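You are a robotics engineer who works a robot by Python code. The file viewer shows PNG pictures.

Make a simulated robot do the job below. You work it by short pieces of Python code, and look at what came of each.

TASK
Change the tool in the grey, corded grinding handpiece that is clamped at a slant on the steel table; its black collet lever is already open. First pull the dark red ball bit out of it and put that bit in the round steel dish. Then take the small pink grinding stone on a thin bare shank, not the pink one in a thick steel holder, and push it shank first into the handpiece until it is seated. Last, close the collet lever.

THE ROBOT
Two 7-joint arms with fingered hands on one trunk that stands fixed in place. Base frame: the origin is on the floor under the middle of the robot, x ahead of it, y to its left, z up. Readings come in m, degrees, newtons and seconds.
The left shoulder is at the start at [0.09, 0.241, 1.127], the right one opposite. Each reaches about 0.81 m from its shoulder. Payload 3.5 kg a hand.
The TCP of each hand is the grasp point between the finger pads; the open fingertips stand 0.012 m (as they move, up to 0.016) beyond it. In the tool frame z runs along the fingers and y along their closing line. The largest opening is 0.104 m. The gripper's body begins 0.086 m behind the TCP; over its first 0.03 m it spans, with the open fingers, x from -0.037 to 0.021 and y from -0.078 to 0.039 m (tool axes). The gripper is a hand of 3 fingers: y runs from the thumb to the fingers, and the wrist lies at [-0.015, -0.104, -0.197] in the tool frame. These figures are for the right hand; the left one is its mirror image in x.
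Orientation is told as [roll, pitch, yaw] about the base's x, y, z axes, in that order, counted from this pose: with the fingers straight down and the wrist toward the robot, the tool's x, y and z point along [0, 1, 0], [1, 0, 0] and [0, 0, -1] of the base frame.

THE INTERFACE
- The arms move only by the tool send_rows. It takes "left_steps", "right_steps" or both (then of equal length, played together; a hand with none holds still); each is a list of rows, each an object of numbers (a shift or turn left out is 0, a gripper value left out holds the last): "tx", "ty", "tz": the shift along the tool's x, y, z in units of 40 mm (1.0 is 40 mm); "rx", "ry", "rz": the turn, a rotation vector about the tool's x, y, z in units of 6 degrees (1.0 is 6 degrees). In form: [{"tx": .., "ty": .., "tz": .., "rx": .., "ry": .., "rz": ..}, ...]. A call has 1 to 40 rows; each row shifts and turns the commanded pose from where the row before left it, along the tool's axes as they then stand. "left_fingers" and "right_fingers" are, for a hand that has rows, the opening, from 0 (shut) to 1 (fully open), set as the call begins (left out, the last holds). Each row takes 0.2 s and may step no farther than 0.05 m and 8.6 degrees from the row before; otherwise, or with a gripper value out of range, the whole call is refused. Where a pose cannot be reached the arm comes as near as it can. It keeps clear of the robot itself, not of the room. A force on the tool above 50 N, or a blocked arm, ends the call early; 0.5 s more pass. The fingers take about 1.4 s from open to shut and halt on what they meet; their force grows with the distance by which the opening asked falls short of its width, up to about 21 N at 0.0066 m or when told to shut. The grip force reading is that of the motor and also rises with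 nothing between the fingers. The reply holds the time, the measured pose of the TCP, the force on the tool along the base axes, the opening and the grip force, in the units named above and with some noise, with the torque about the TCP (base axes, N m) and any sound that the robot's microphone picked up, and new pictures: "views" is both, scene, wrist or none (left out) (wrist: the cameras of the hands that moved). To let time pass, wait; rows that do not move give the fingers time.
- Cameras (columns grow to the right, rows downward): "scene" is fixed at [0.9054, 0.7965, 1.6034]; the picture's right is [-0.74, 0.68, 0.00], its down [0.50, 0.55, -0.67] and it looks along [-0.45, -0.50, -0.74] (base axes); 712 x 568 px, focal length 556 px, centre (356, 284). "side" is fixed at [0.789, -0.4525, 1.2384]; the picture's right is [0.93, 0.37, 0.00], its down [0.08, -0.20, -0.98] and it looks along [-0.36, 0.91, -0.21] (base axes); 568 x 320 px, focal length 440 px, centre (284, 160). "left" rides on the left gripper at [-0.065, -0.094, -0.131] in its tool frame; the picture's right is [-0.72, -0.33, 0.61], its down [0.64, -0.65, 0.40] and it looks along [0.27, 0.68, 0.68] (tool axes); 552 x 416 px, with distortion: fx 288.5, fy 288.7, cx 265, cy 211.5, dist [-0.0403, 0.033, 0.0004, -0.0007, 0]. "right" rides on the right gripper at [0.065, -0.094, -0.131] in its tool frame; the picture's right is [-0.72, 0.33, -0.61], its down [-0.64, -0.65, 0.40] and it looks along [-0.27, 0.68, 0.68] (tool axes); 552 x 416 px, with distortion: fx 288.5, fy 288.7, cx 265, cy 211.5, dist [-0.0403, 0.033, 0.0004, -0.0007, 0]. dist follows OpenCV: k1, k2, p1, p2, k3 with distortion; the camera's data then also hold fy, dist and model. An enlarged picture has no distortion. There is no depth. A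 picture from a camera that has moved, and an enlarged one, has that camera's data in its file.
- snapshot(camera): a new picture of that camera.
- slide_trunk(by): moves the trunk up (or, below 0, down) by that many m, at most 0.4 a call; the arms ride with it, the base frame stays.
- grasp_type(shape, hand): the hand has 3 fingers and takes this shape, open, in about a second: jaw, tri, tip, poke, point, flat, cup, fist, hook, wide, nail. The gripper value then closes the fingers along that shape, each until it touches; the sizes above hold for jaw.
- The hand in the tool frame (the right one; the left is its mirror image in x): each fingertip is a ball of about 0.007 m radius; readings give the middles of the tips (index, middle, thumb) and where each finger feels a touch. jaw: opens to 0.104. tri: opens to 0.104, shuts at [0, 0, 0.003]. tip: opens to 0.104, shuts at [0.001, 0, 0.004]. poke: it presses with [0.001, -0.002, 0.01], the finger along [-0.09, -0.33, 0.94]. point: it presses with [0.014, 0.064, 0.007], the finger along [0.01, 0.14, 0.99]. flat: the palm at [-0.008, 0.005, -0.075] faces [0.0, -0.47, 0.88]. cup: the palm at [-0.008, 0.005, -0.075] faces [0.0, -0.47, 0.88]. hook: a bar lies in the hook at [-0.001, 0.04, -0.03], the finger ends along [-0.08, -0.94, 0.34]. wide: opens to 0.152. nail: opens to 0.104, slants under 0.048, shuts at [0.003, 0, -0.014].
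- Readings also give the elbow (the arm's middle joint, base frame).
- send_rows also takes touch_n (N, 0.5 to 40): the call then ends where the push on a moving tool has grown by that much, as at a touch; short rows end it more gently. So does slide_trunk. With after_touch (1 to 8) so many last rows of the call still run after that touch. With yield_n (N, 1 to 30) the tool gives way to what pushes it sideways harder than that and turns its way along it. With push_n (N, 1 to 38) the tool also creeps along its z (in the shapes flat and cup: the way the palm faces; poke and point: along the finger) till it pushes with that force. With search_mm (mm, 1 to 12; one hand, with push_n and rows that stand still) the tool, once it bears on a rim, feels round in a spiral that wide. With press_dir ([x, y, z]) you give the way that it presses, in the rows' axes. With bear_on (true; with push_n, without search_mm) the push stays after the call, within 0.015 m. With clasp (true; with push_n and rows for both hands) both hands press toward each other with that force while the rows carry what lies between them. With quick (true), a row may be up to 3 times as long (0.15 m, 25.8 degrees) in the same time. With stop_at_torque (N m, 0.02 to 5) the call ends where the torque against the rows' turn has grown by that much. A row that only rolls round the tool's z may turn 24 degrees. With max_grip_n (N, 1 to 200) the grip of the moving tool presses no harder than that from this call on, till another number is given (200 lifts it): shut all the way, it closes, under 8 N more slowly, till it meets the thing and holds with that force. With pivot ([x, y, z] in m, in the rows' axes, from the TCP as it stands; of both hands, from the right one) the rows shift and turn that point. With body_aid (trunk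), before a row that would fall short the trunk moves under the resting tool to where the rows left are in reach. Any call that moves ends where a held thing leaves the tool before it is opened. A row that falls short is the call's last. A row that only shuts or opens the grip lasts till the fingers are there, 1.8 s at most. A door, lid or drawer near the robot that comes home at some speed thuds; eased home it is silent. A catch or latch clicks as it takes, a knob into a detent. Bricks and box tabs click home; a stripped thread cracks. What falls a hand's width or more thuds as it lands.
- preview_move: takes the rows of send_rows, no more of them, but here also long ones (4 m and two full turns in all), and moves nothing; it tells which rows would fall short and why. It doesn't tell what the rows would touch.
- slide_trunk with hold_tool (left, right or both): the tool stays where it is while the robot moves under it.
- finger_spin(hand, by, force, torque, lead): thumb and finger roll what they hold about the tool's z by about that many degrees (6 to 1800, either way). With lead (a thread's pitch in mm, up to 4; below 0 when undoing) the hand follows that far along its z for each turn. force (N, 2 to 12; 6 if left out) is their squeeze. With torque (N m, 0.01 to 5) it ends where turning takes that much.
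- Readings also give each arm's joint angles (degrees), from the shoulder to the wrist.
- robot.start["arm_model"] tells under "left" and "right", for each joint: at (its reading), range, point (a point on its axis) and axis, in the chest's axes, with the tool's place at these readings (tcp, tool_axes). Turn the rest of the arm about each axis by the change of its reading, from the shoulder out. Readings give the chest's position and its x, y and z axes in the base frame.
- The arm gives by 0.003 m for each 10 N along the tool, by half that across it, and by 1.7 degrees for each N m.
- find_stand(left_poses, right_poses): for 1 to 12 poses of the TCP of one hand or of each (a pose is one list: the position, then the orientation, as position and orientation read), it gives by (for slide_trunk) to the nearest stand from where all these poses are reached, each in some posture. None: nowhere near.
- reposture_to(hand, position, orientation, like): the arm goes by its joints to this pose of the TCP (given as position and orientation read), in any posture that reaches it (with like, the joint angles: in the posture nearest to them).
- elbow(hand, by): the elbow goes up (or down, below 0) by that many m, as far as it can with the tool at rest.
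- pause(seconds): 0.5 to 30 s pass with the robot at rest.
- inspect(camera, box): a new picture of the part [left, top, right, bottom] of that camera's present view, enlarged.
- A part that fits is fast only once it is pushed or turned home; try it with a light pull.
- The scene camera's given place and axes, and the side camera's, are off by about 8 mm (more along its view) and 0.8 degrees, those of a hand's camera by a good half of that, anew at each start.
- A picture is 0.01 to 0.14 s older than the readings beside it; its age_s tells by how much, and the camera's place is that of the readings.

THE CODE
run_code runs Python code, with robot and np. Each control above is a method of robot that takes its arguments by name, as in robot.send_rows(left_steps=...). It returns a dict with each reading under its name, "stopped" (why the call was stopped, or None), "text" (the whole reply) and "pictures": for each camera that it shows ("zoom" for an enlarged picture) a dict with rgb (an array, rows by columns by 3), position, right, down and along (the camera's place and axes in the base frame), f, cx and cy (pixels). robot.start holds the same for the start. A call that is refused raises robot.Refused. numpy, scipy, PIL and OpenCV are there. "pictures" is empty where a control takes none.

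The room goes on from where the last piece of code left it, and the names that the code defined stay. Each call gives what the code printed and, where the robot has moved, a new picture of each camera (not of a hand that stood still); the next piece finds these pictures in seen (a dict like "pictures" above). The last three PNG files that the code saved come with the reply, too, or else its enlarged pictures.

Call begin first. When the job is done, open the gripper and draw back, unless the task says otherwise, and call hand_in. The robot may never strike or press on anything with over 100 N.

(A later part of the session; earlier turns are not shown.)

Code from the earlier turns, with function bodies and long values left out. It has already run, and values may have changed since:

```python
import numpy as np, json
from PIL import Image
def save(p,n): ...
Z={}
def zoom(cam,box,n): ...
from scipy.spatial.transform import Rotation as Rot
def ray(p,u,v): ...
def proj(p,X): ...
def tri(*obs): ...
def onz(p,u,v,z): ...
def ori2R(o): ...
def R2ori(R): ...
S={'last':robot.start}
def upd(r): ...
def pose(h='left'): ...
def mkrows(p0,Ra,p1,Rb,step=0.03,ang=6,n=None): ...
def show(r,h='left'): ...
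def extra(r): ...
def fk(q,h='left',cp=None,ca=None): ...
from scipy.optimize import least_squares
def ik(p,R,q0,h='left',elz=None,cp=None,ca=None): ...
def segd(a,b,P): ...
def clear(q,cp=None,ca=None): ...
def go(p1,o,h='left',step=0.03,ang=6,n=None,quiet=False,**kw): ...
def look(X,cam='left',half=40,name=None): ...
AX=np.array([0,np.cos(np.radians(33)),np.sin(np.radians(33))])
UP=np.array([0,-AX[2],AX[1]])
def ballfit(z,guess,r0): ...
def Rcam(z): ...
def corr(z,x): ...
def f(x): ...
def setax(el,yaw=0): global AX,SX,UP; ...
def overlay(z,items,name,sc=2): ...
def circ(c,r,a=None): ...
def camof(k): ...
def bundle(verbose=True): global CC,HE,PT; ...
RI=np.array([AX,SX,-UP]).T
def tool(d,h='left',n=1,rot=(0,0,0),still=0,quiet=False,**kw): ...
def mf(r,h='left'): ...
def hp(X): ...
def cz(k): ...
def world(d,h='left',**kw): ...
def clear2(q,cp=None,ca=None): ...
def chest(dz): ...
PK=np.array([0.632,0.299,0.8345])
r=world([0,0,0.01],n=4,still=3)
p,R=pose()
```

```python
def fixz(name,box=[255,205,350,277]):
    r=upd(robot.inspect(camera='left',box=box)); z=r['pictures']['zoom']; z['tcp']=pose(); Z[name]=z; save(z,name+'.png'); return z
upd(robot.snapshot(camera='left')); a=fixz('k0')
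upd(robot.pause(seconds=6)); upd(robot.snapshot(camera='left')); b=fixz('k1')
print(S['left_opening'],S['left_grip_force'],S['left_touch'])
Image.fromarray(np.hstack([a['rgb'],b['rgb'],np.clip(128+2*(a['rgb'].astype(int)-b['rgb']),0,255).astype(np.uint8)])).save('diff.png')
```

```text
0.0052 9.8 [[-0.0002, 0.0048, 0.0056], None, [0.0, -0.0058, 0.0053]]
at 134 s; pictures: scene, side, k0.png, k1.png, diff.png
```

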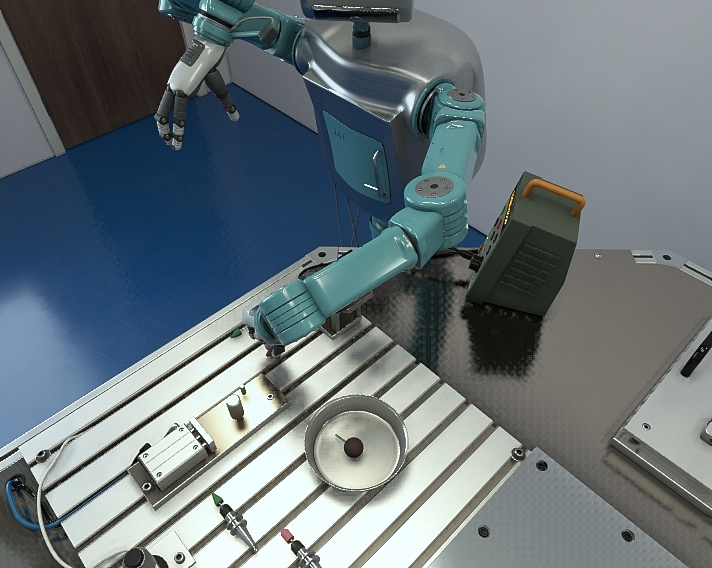

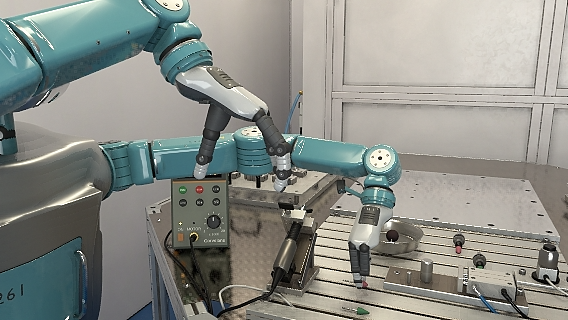

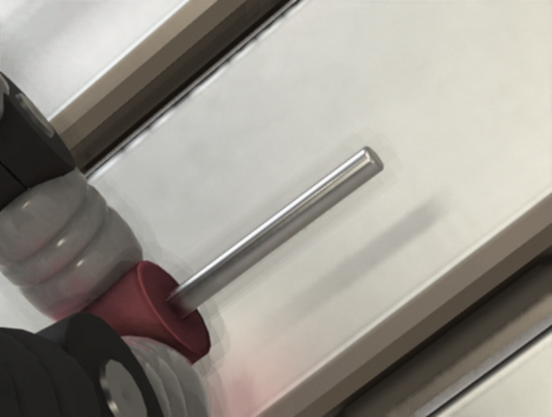

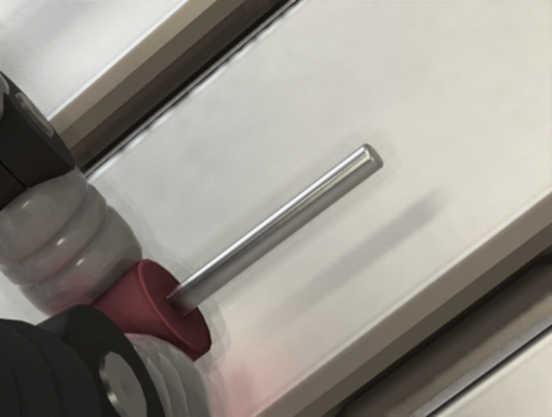

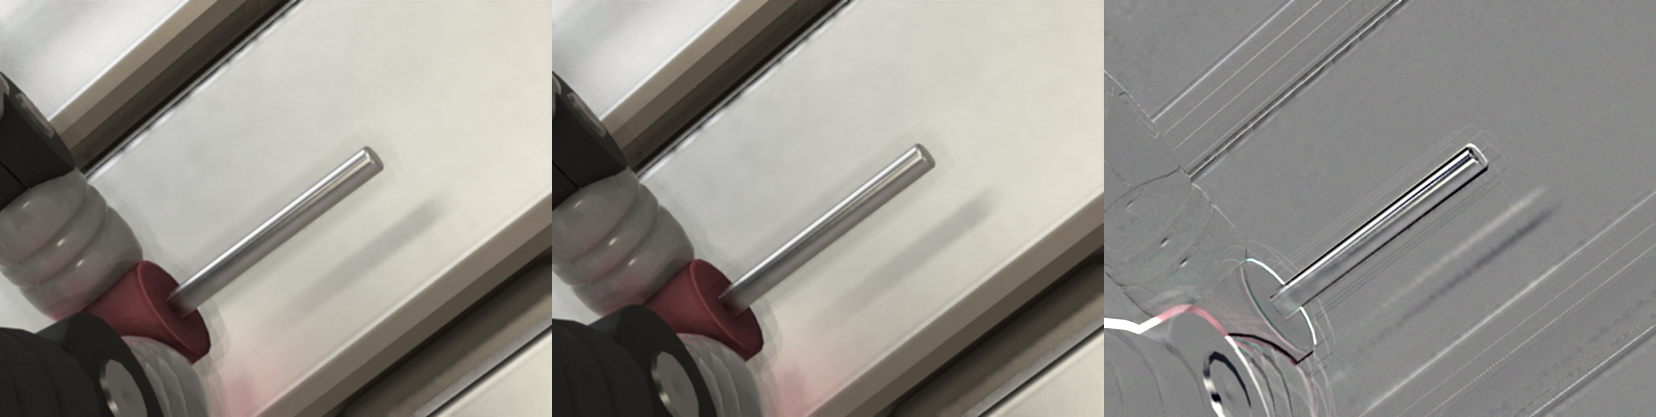

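```python
zoom('side',[335,265,385,305],'m0')
r=world([0,0,-0.004],n=2,still=2)
upd(robot.snapshot(camera='left')); a=fixz('k2'); zoom('side',[335,265,385,305],'m1')
upd(robot.pause(seconds=4)); upd(robot.snapshot(camera='left')); b=fixz('k3'); zoom('side',[335,265,385,305],'m2')
print(S['left_opening'],S['left_grip_force'],S['left_touch'],S['left_fingertips'])
def dif(a,b): return np.hstack([a['rgb'],b['rgb'],np.clip(128+2*(a['rgb'].astype(int)-b['rgb']),0,255).astype(np.uint8)])
Image.fromarray(dif(a,b)).save('diff.png'); Image.fromarray(dif(Z['m1'],Z['m2'])).save('diff2.png')
```

```text
m0 {'position': array([ 0.789 , -0.4525,  1.2384]), 'right': array([0.9296, 0.3686, 0.    ]), 'down': array([ 0.0783, -0.1974, -0.9772]), 'along': array([-0.3602,  0.9084, -0.2123]), 'f': 3516.8, 'cx': -324.0, 'cy': -840.0, 'age_s': 0.095, 'rgb': (320, 568, 3)}
t 134.8 stop: None | position=[0.6413, 0.3, 0.8477] orientation=[0.0, 0.1, -89.9] wrist_force=[-0.3, -0.4, 0.0] ft_torque=[-0.02, 0.0, 0.01] opening=0.0052 grip_force=10.0
   > left_touch: [[-0.0011, 0.0053, 0.0048], -, [-0.0002, -0.0042, 0.0055]]
   > left joints allow a turn about the tool's z of: [10.0, -220.0]
m1 {'position': array([ 0.789 , -0.4525,  1.2384]), 'right': array([0.9296, 0.3686, 0.    ]), 'down': array([ 0.0783, -0.1974, -0.9772]), 'along': array([-0.3602,  0.9084, -0.2123]), 'f': 3516.8, 'cx': -324.0, 'cy': -840.0, 'age_s': 0.065, 'rgb': (320, 568, 3)}
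m2 {'position': array([ 0.789 , -0.4525,  1.2384]), 'right': array([0.9296, 0.3686, 0.    ]), 'down': array([ 0.0783, -0.1974, -0.9772]), 'along': array([-0.3602,  0.9084, -0.2123]), 'f': 3516.8, 'cx': -324.0, 'cy': -840.0, 'age_s': 0.08, 'rgb': (320, 568, 3)}
0.0052 9.9 [[-0.0009, 0.0053, 0.0042], None, [0.0, -0.0044, 0.0052]] [[-0.0012, 0.0108, 0.0044], [0.0099, -0.002, -0.0574], [-0.0003, -0.0104, 0.0037]]
at 139 s; pictures: scene, left, side, m2.png, diff.png, diff2.png
```

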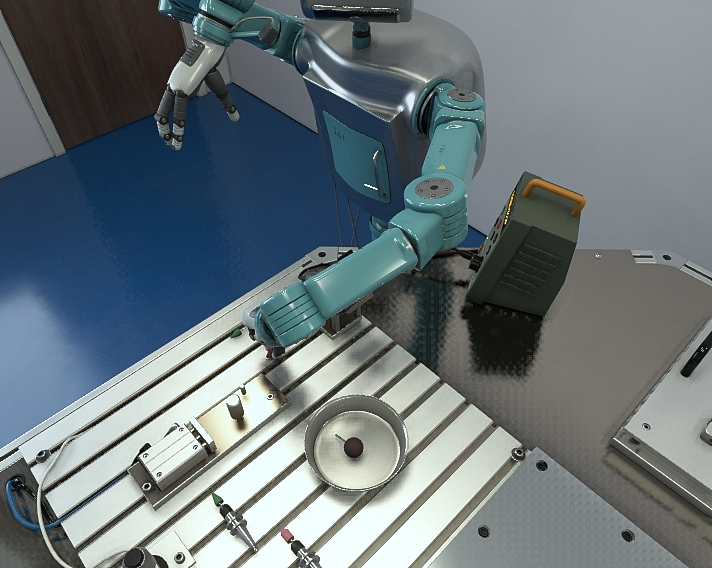

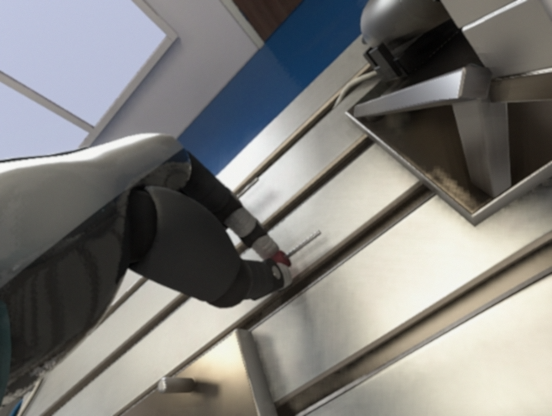

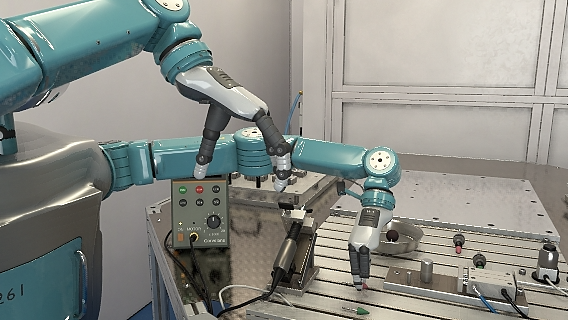

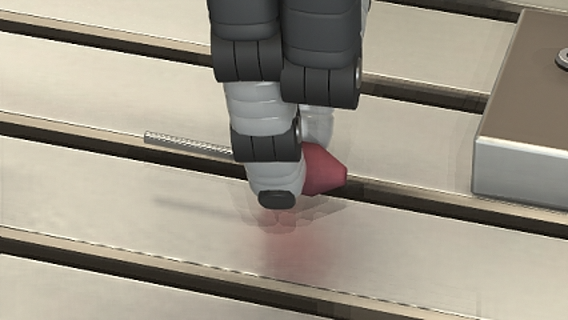

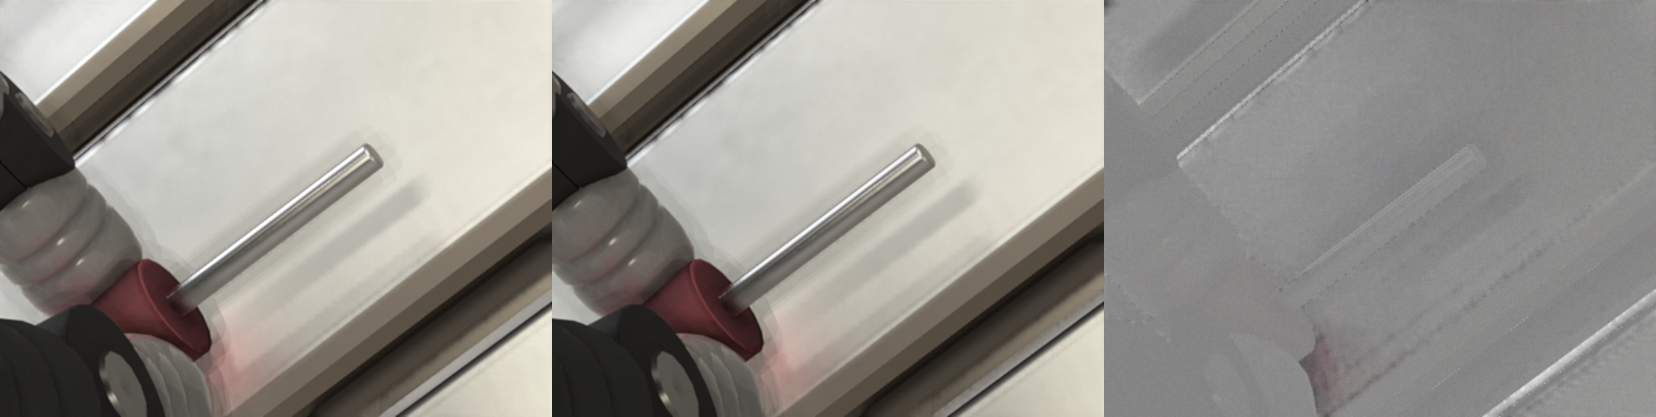

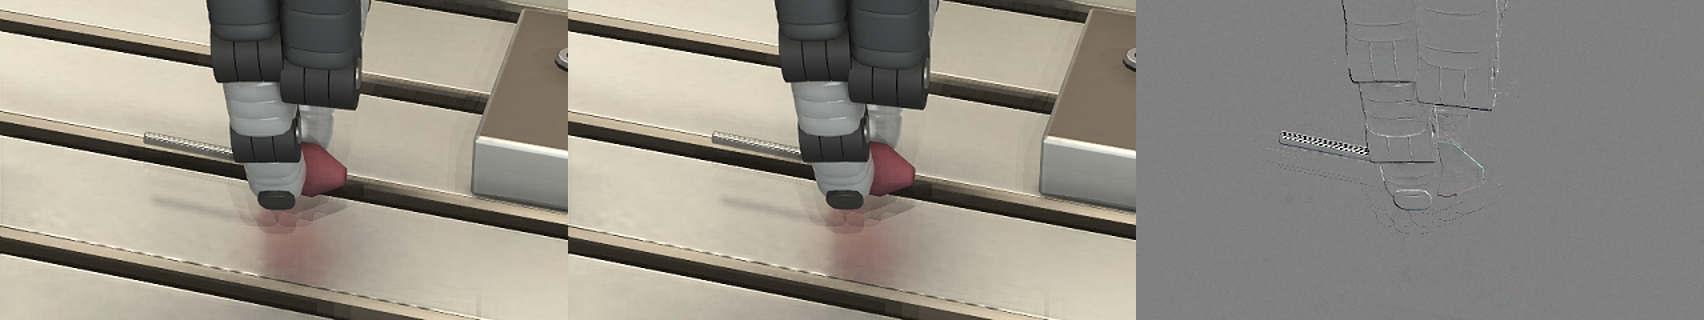

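```python
go([0.638,0.30,0.93],[0,0,-90],step=0.015)
go([0.605,0.32,1.0],[0,0,-85],step=0.02)
r=upd(robot.slide_trunk(by=0.08,hold_tool='left')); show(r); print(S['chest position'],S['left_elbow'],clear(S['left_joint angles']))
go([0.59,0.40,1.03],[0,0,-55],step=0.02,ang=5)
r=upd(robot.slide_trunk(by=0.08,hold_tool='left')); show(r); print(S['chest position'],S['left_elbow'],clear(S['left_joint angles']))
upd(robot.snapshot(camera='left')); a=fixz('k4')
```

```text
t 140.5 stop: None | position=[0.6376, 0.299, 0.9293] orientation=[0.0, 0.1, -89.9] wrist_force=[-0.2, 0.8, -0.7] ft_torque=[0.03, -0.01, 0.01] opening=0.0046 grip_force=10.1
   elbow [0.3718, 0.4011, 1.0959] q [121.9, 37.5, -103.9, 44.0, 138.2, -90.7, -82.3] clr 0.124
t 142.0 stop: None | position=[0.6044, 0.3216, 0.9994] orientation=[0.0, -0.3, -85.3] wrist_force=[0.6, 0.2, -0.5] ft_torque=[0.02, 0.01, -0.04] opening=0.006 grip_force=9.9
   elbow [0.3391, 0.433, 1.1298] q [129.5, 44.8, -102.3, 52.4, 136.8, -93.4, -72.9] clr 0.105
t 143.9 stop: None | position=[0.6047, 0.3209, 0.9993] orientation=[0.0, -0.2, -85.4] wrist_force=[-0.1, 0.3, 0.0] ft_torque=[0.04, 0.01, 0.05] opening=0.0065 grip_force=9.7
[0.071, -0.0004, 1.1259] [0.3318, 0.4167, 1.1739] 0.142
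t 145.7 stop: None | position=[0.5899, 0.4014, 1.0304] orientation=[-0.1, -0.3, -54.9] wrist_force=[0.2, -0.4, 0.2] ft_torque=[-0.01, 0.0, -0.02] opening=0.0065 grip_force=10.5
   elbow [0.2652, 0.4795, 1.1866] q [125.3, 57.4, -109.0, 61.6, 130.2, -74.5, -54.6] clr 0.122
t 147.7 stop: None | position=[0.5894, 0.4009, 1.0289] orientation=[-0.1, -0.2, -54.9] wrist_force=[-0.3, 0.8, -0.5] ft_torque=[0.0, 0.0, 0.02] opening=0.006 grip_force=9.8
[0.047, -0.0017, 1.2065] [0.2649, 0.4686, 1.2392] 0.182
at 148 s; pictures: scene, right, left, side, k4.png
```

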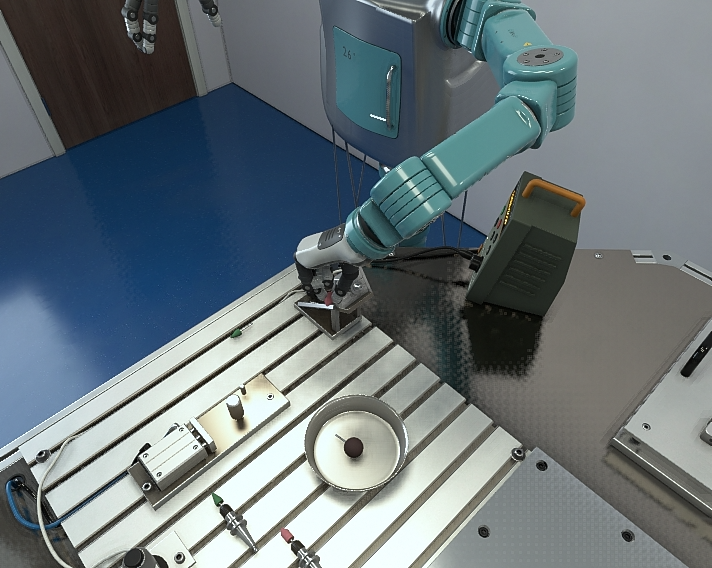

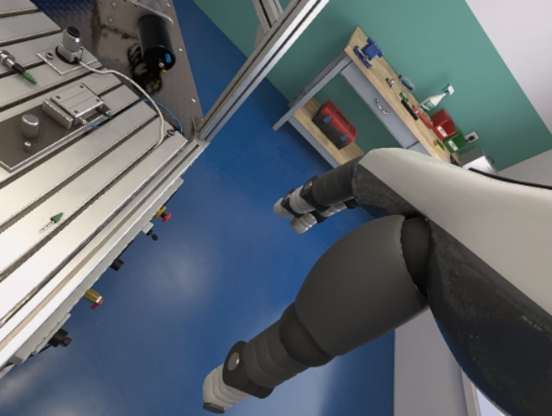

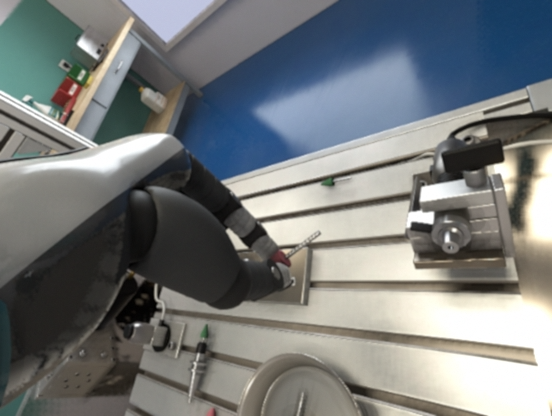

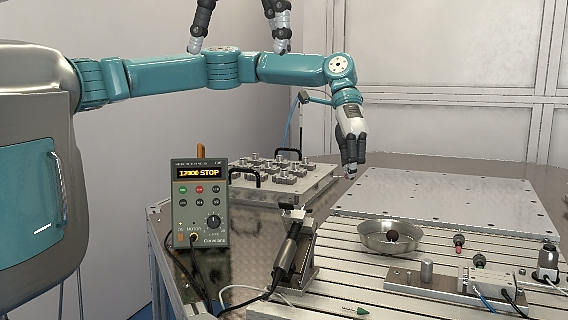

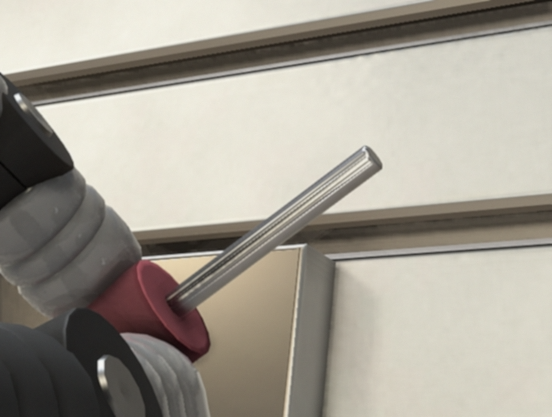

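```python
N=PT['nose'].copy()
go([0.55,0.44,1.03],[15,0,-15],step=0.02,ang=5)
go(N+AX*0.075+UP*0.012,RI,step=0.02,ang=5)
go(N+AX*0.055+UP*0.007,RI,step=0.01)
upd(robot.pause(seconds=0.7))
def three(n,sb=[340,268,400,316],db=[288,178,328,218],lb=[265,185,375,268]):
    upd(robot.snapshot(camera='left')); fixz(n+'l',lb)
    for cam,b,s_ in(('scene',sb,'s'),('side',db,'d')):
        robot.snapshot(camera=cam); z=robot.inspect(camera=cam,box=b)['pictures']['zoom']; Z[n+s_]=z; save(z,n+s_+'.png')
three('i0')
```

```text
t 149.9 stop: None | position=[0.5495, 0.4409, 1.0314] orientation=[15.2, -0.3, -14.9] wrist_force=[-0.3, 0.1, 0.2] ft_torque=[0.02, 0.03, -0.04] opening=0.006 grip_force=9.4
   elbow [0.1724, 0.5211, 1.2474] q [127.6, 72.0, -122.9, 99.2, 75.2, -50.8, 13.6] clr 0.191
t 151.2 stop: None | position=[0.5044, 0.4279, 1.0093] orientation=[32.7, 0.0, -0.2] wrist_force=[-0.6, 0.3, -0.1] ft_torque=[-0.02, 0.02, -0.01] opening=0.006 grip_force=10.1
   elbow [0.1935, 0.5136, 1.2419] q [123.5, 68.7, -124.2, 118.7, 44.3, -75.8, 47.6] clr 0.184
t 152.3 stop: None | position=[0.5025, 0.4157, 0.9919] orientation=[32.9, 0.3, 0.2] wrist_force=[-0.1, -0.9, -0.1] ft_torque=[-0.01, 0.03, 0.03] opening=0.006 grip_force=10.2
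   elbow [0.2032, 0.507, 1.2399] q [120.6, 66.4, -124.4, 119.2, 42.4, -76.6, 52.0] clr 0.18
at 153 s; pictures: scene, left, side, i0l.png, i0s.png, i0d.png
```

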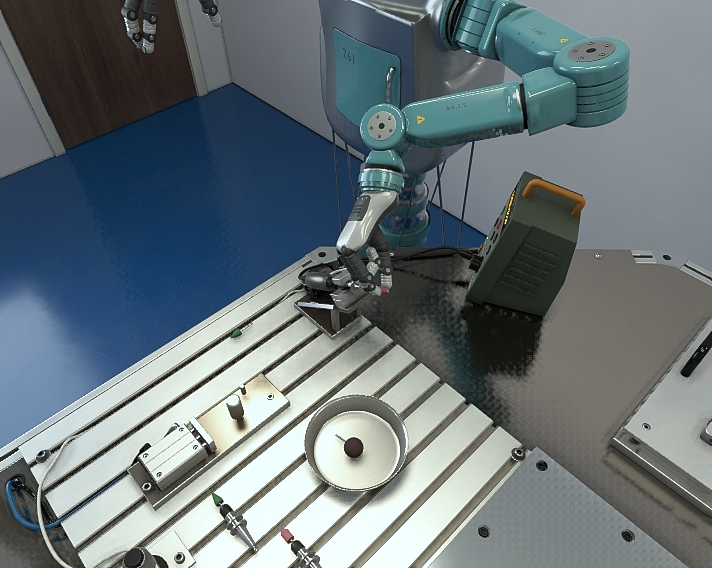

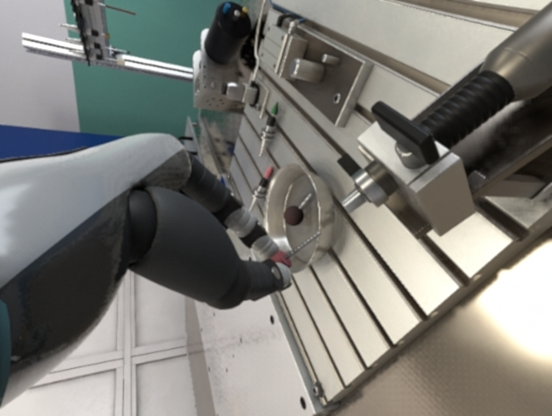

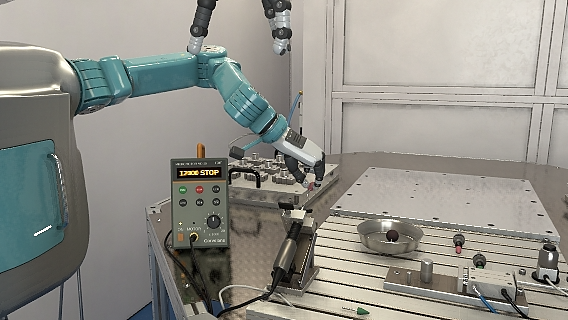

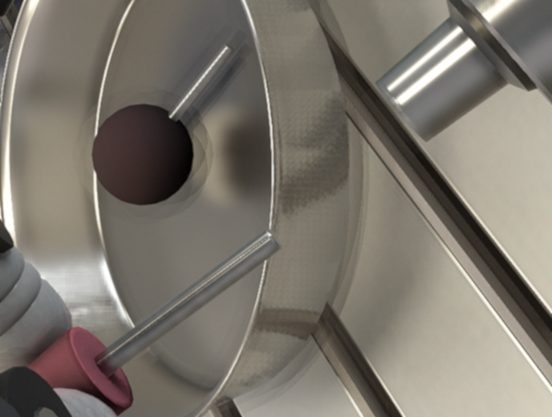

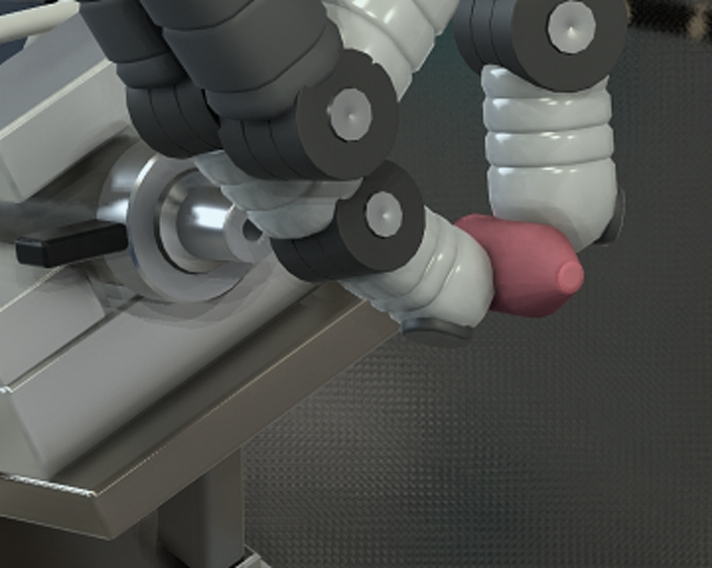

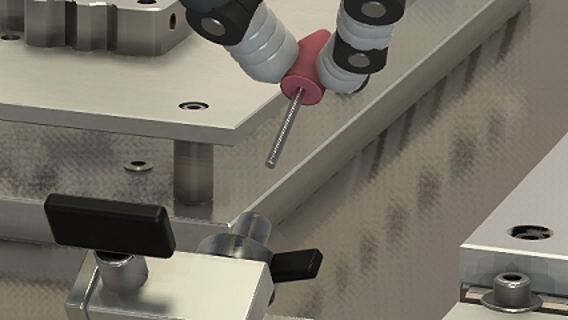

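```python
def shifted(k,uv):
    z=dict(cz(k)); d=np.array(uv)-proj(z,N); z['cx']+=d[0]; z['cy']+=d[1]; print(k,'shift',d.round(1)); return z
zl=shifted('i0l',(401,112.5)); zs=shifted('i0s',(253,229)); zd=cz('i0d')
def nosem(): return [(circ(N,0.0047),(0,255,0)),(circ(N-AX*0.011,0.0057),(0,255,0)),([N-AX*0.03,N+AX*0.07],(255,255,0))]
overlay(zl,nosem(),'ol'); 
zz=dict(zd); zz['rgb']=zd['rgb'][40:300,180:380]; zz['cx']-=180; zz['cy']-=40; overlay(zz,nosem(),'od',4)
overlay(zs,nosem(),'os',1)
```

```text
i0l shift [-3.5 -4.3]
i0s shift [1.4 2.8]
at 153 s; pictures: ol.png, od.png, os.png
```

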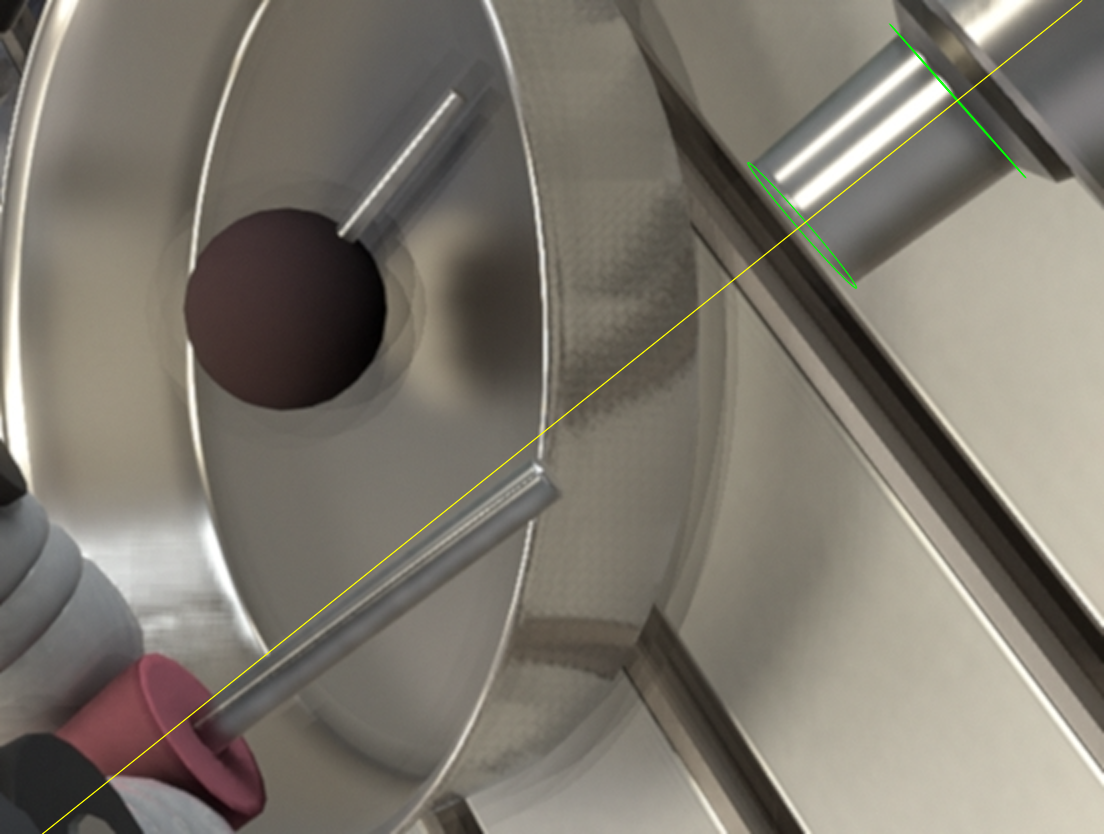

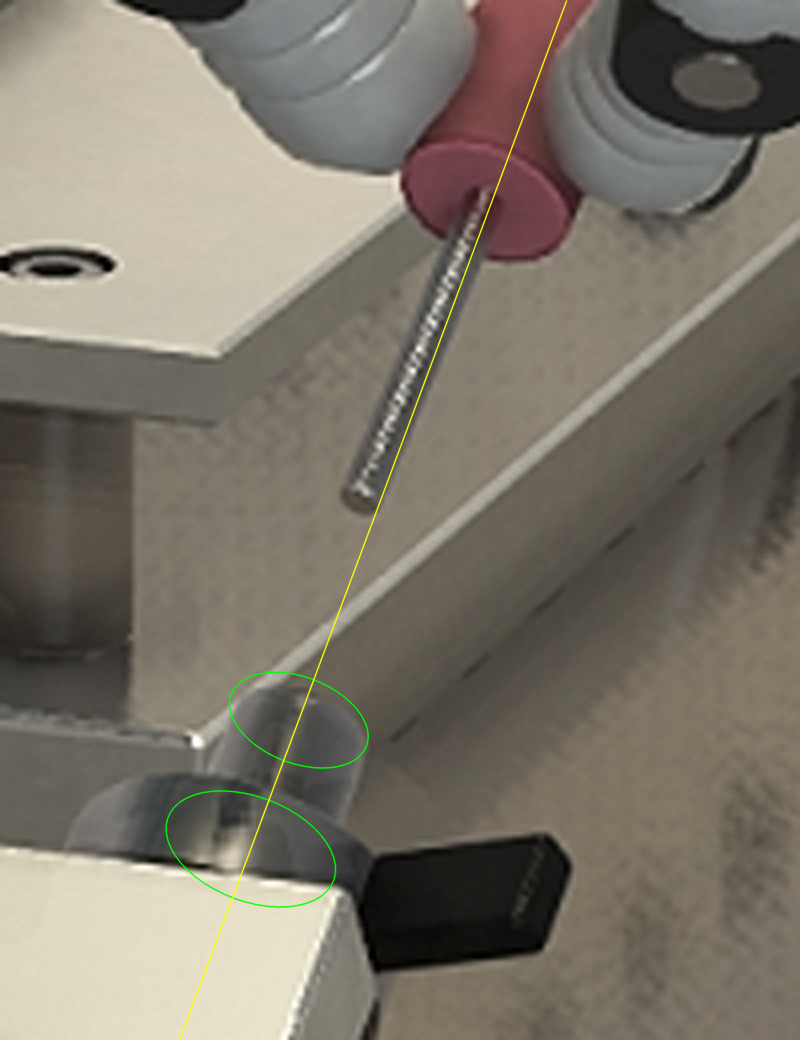

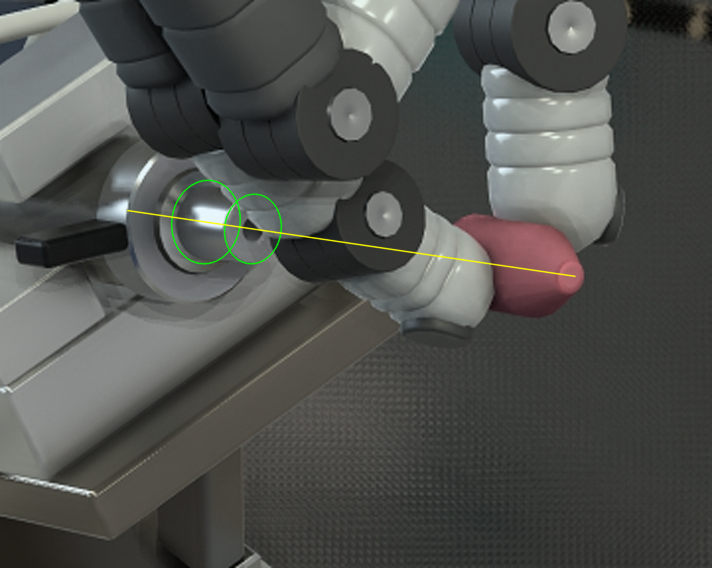

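```python
ND=proj(cz('i0d'),N)+[0.7,1.5]; NS=np.array([253,229.])
zd=shifted('i0d',ND)
E,re=tri((zl,273.5,239),(zd,269.75,164.25)); Bs,rb=tri((zl,104,369),(zd,302.5,90))
print('end',hp(E)*1000,re,'base',hp(Bs)*1000,rb,np.linalg.norm(E-Bs))
d=(Bs-E)/np.linalg.norm(Bs-E); print('tilt deg',np.degrees([d@SX,d@UP]))
print('tip pred',proj(zs,Bs+d*0.0218),'obs 570,276')
p,R=pose(); print('in tool',R.T@(E-p),R.T@(Bs-p))
def fitline(obsl):
    # unknown: end (3, in hp coords), tilt (2); obs: (z, s_along, u, v)
    M=np.array([AX,SX,UP]).T
    def f(x):
        e0=N+M@x[:3]; dd=M@np.array([1,x[3],x[4]]); dd/=np.linalg.norm(dd); out=[]
        for z,s_,u,v in obsl:
            X=e0+dd*(s_ if s_ not in('b','t') else x[5] if s_=='b' else x[5]+x[6]); out+=list((proj(z,X)-[u,v])*np.linalg.norm(X-z['position'])/z['f']/0.0002)
        return np.array(out+[(x[5]-0.0267)/0.0005,(x[6]-0.0218)/0.0005,x[3]/0.1,x[4]/0.1])
    s_=least_squares(f,[0.02,0,0,0,0,0.0267,0.0218],x_scale=[.001,.001,.001,.01,.01,.001,.001]); x=s_.x
    print('end mm',(x[:3]*1000).round(2),'tilt',np.degrees(x[3:5]).round(2),'len',x[5:],'res',s_.fun.round(1))
    dd=M@np.array([1,x[3],x[4]]); return N+M@x[:3],dd/np.linalg.norm(dd)
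E,d=fitline([(zl,0,273.5,239),(zd,0,269.75,164.25),(zl,'b',104,369),(zd,'b',302.5,90),(zs,'t',570,276)])
```

```text
i0d shift [0.7 1.5]
end [20.6491 -2.2118 -0.8569] [0.0001 0.0001] base [47.8538 -1.1151 -1.3839] [0.0001 0.0001] 0.027231966904230947
tilt deg [ 2.3075 -1.1089]
tip pred [580.1052 287.2941] obs 570,276
in tool [-0.0337 -0.0017  0.0065] [-0.0066 -0.0006  0.0071]
end mm [20.71 -2.18 -1.11] tilt [2.22 0.78] len [0.0267 0.0211] res [ 0.9  0.7  0.8 -0.1 -0.8 -1.9 -1.5 -0.4  0.8  0.7  0.1 -1.4  0.4  0.1]
at 153 s; pictures: none, as the robot has not moved
```

```python
def align(E,d,target,**kw):
    p,R=pose(); ax=np.cross(d,AX); Rr=Rot.from_rotvec(ax)
    p1=target+Rr.apply(p-E)
    return go(p1,Rr.as_matrix()@R,step=0.004,ang=1.0,**kw)
d0=AX+SX*np.radians(2.2); d0/=np.linalg.norm(d0)
align(E,d0,N+AX*0.005,touch_n=3)
upd(robot.pause(seconds=0.7)); three('i1',lb=[265,200,360,272])
zl=cz('i1l'); overlay(zl,nosem(),'ol')
def sideo(k,name='od'):
    zd=dict(cz(k)); zd['cx']+=0.7; zd['cy']+=1.5; zz=dict(zd); zz['rgb']=zd['rgb'][90:290,190:350]; zz['cx']-=190; zz['cy']-=90; overlay(zz,nosem(),name,5); return zd
zd=sideo('i1d'); save(Z['i1s'],'os.png')
```

```text
t 154.2 stop: None | position=[0.5028, 0.404, 0.9855] orientation=[32.6, -0.9, 2.1] wrist_force=[0.5, -0.1, -0.1] ft_torque=[0.01, 0.03, 0.0] opening=0.006 grip_force=10.2
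   elbow [0.2166, 0.4995, 1.2415] q [118.4, 63.7, -123.8, 119.9, 41.0, -79.0, 57.6] clr 0.18
at 155 s; pictures: scene, left, side, ol.png, od.png, os.png
```

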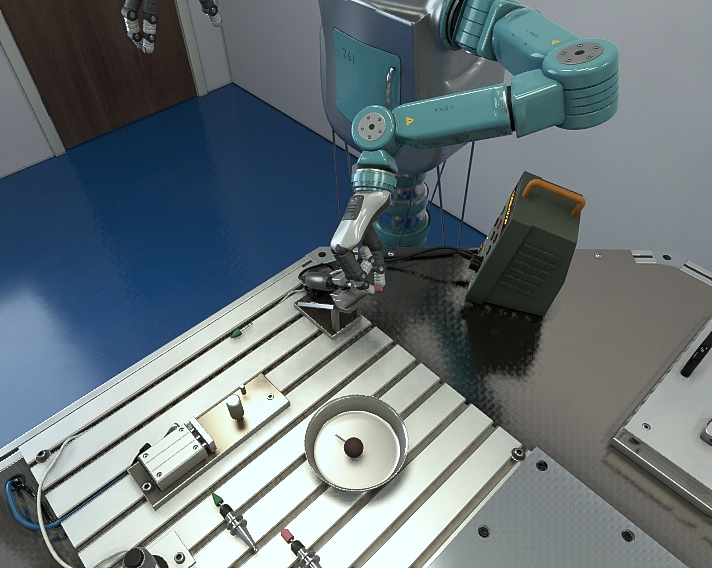

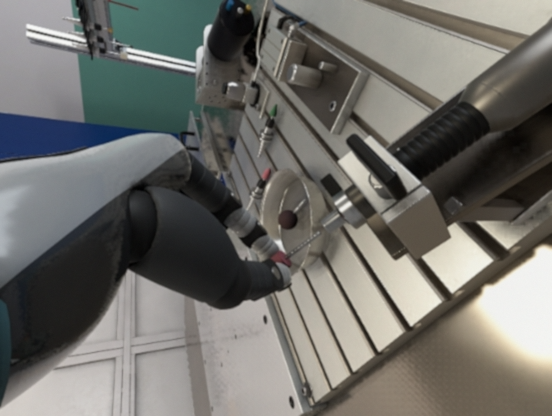

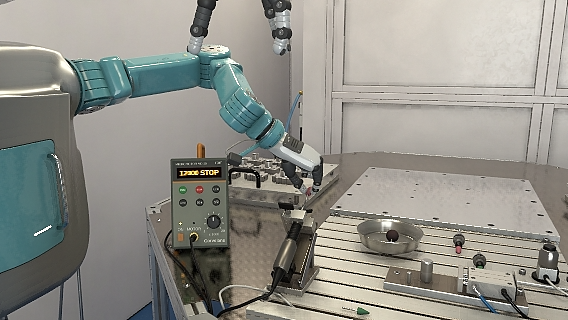

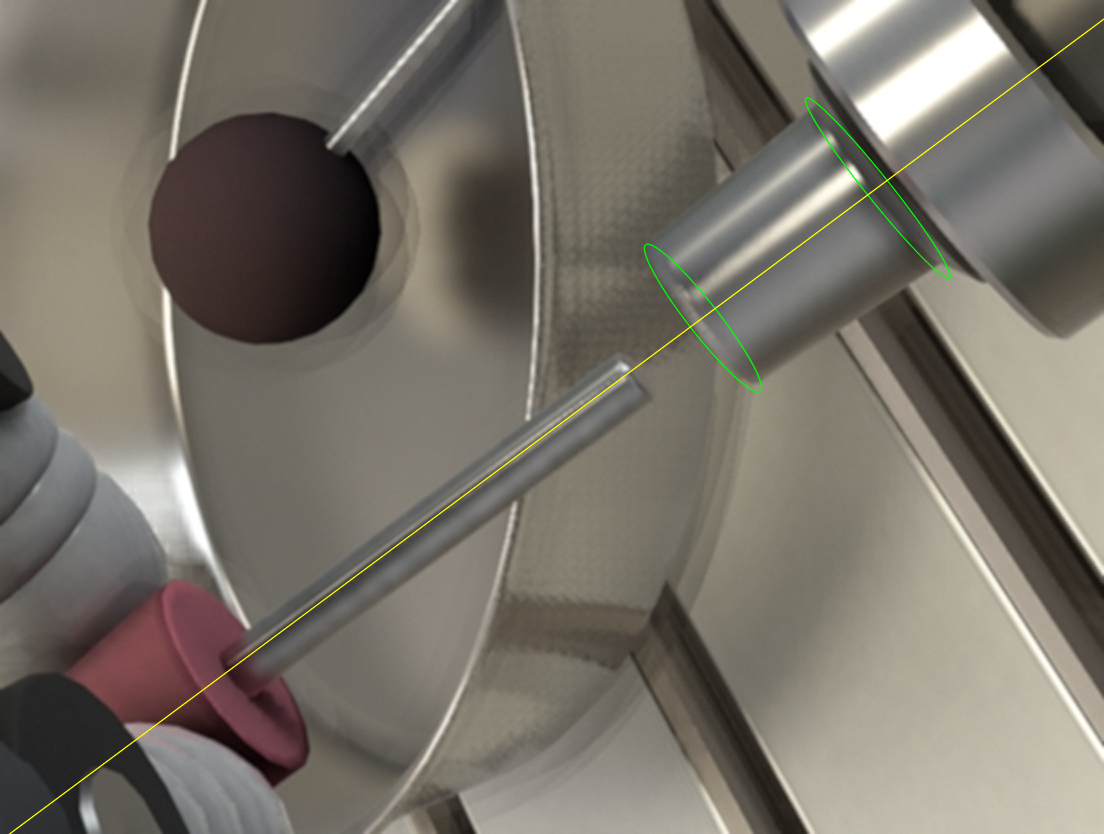

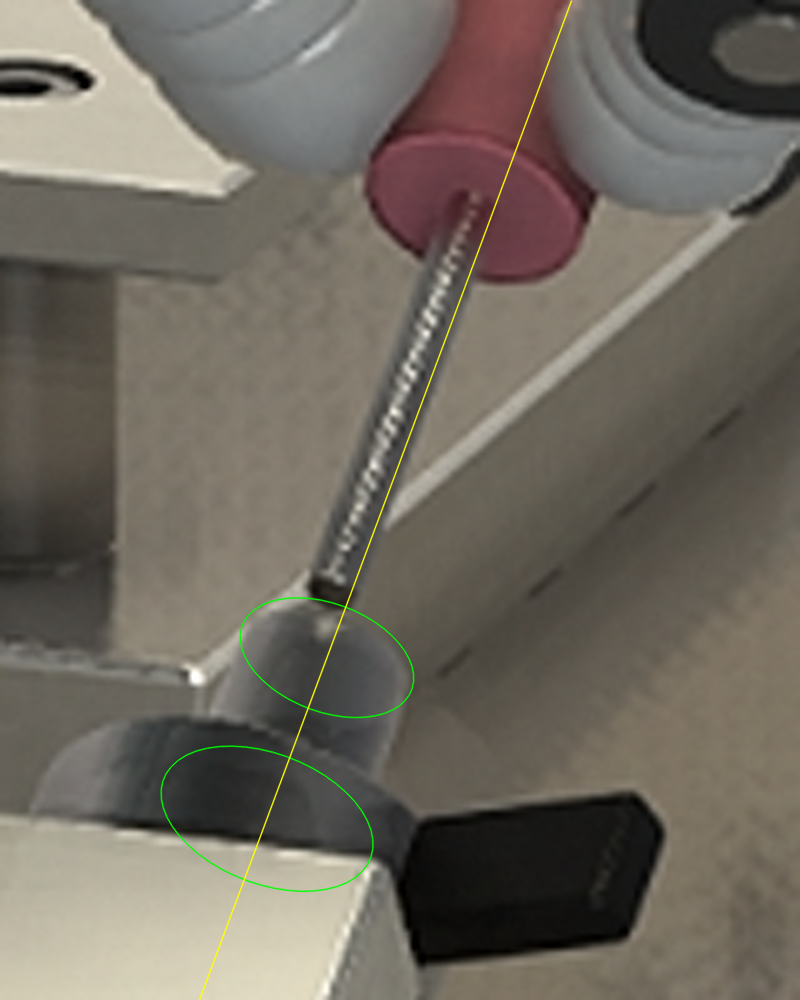

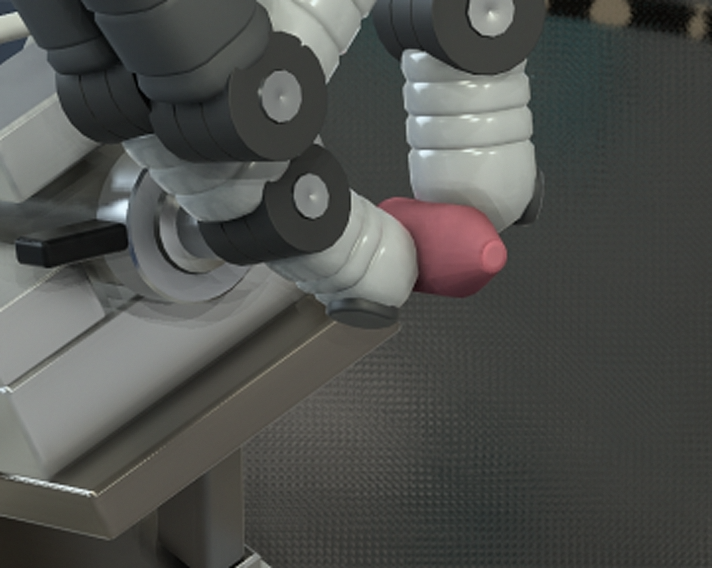

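```python
zl=shifted('i1l',(352,159.5)); zs=shifted('i1s',NS)
E,d=fitline([(zl,0,316.5,188.5),(zd,0,256.2,208),(zl,'b',121.5,339),(zd,'b',285.4,131.2),(zs,'t',492,254)])
e=hp(E); mv=AX*(0.002-e[0])-SX*e[1]-UP*e[2]; print(mv)
r=world(mv,n=3,still=3)
upd(robot.pause(seconds=0.5)); three('i2',lb=[265,200,360,272])
zl=cz('i2l'); overlay(zl,nosem(),'ol'); zd=sideo('i2d'); save(Z['i2s'],'os.png')
```

```text
i1l shift [0.5 0.7]
i1s shift [1.4 2.8]
end mm [ 4.43 -0.83  0.41] tilt [-0.15  0.49] len [0.0268 0.0212] res [ 1.4  0.5  0.9 -0.9 -0.4 -1.6 -0.8 -0.4  0.7  0.4  0.1 -1.2 -0.   0.1]
[ 0.0008 -0.0018 -0.0017]
t 156.3 stop: None | position=[0.5048, 0.4012, 0.9841] orientation=[32.5, -0.9, 2.2] wrist_force=[0.2, -0.1, -0.8] ft_torque=[0.0, 0.0, -0.02] opening=0.0051 grip_force=9.5
   > left_touch: [[-0.0012, 0.0053, 0.0047], -, [-0.0015, -0.0049, 0.0047]]
   > left joints allow a turn about the tool's z of: [210.0, -120.0]
at 157 s; pictures: scene, side, ol.png, od.png, os.png
```

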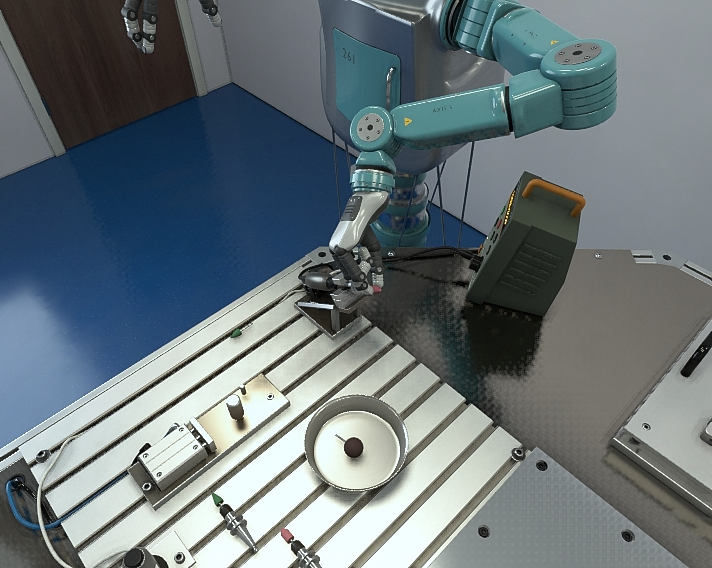

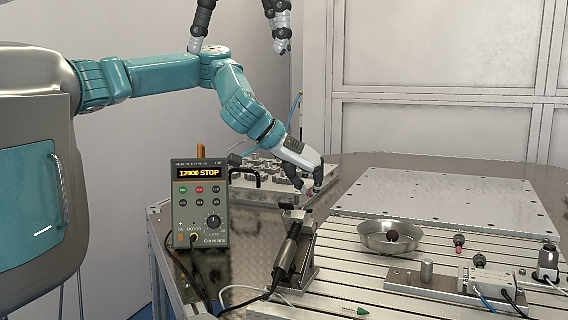

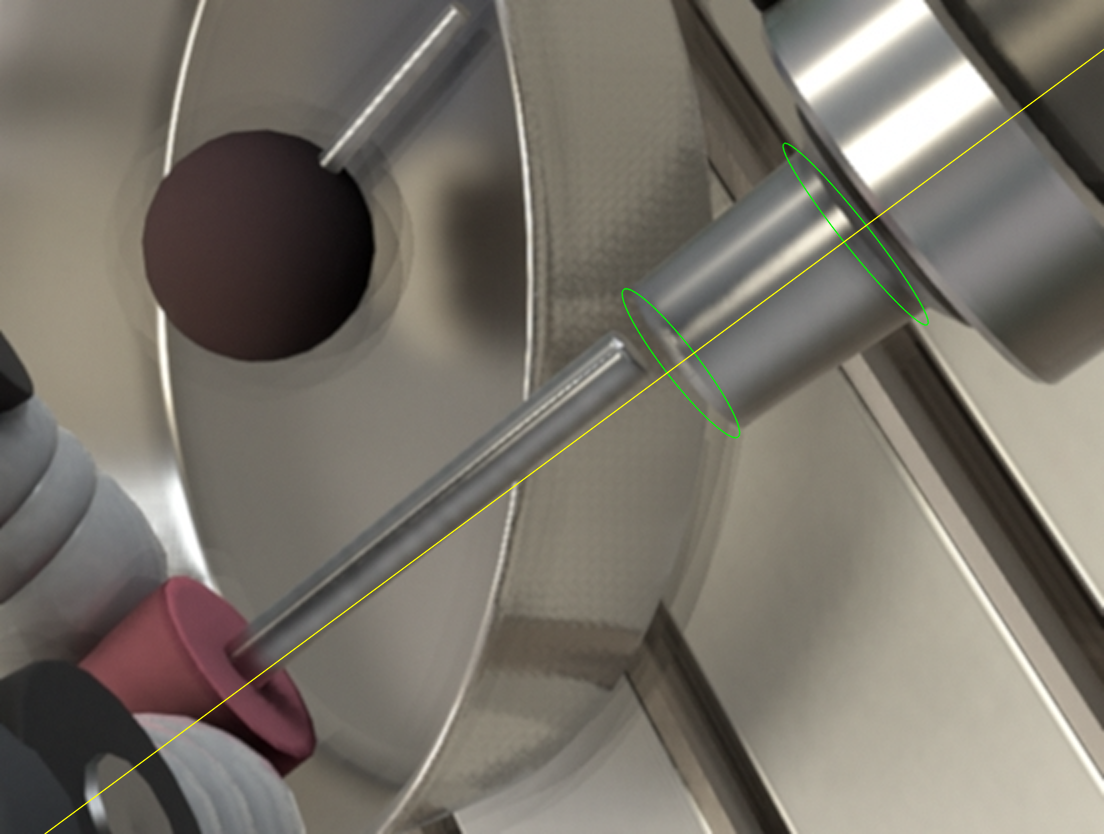

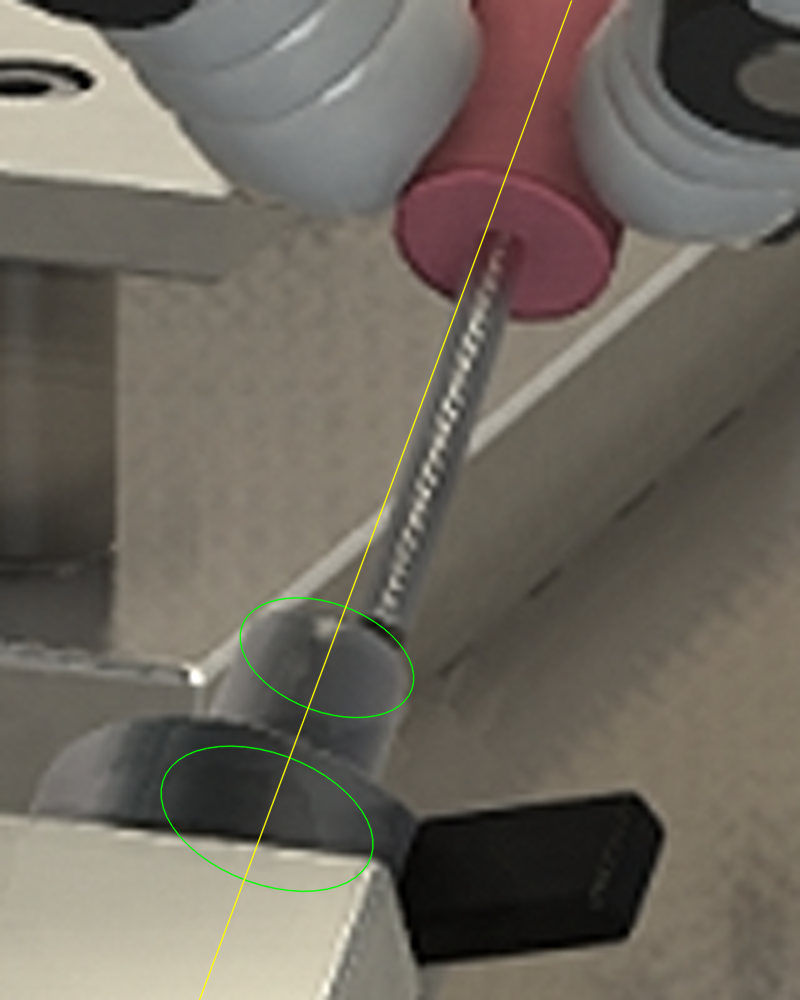

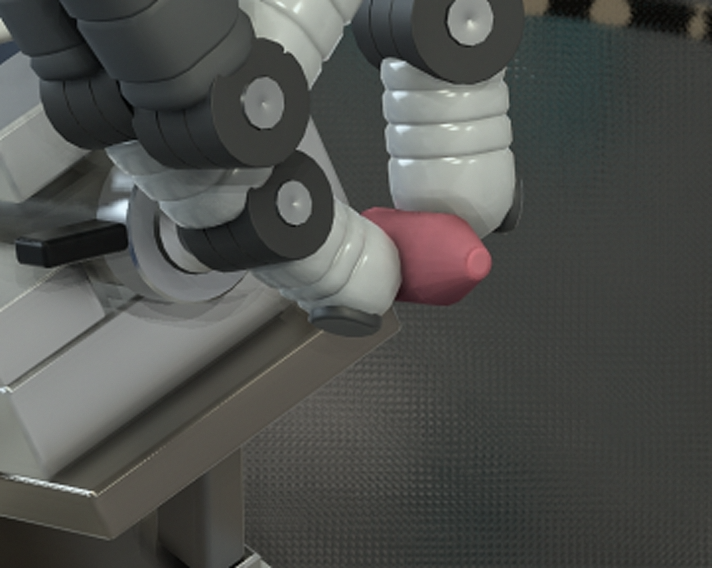

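```python
zl=shifted('i2l',(342,181)); zs=shifted('i2s',NS)
E,d=fitline([(zl,0,315,176.5),(zd,0,266.4,216.4),(zl,'b',124,335),(zd,'b',291.4,139),(zs,'t',478,263)])
p,R=pose(); print('in tool',R.T@(E-p),R.T@(E+d*0.0268-p),S['left_fingertips'],S['left_touch'])
upd(robot.pause(seconds=2)); three('i3',lb=[265,200,360,272]); print(S['left_opening'],S['left_position'])
Image.fromarray(dif(Z['i2l'],Z['i3l'])).save('diff.png'); Image.fromarray(dif(Z['i2d'],Z['i3d'])).save('diff2.png')
```

```text
i2l shift [ 1.5 -0.3]
i2s shift [1.4 2.8]
end mm [ 2.25  2.39 -0.15] tilt [-2.51  0.2 ] len [0.0269 0.0212] res [ 0.2  0.6  0.2  0.1 -0.9 -1.5 -1.   0.3  0.7  0.3  0.5 -1.1 -0.4  0. ]
in tool [-0.0357 -0.0006  0.0071] [-0.0089 -0.0007  0.0069] [[-0.0008, 0.0103, 0.0038], [0.0099, -0.002, -0.0574], [-0.0013, -0.0108, 0.0032]] [[-0.0013, 0.0046, 0.0051], None, [-0.0013, -0.0046, 0.0047]]
0.0051 [0.5047, 0.4012, 0.9841]
at 159 s; pictures: scene, side, i3d.png, diff.png, diff2.png
```

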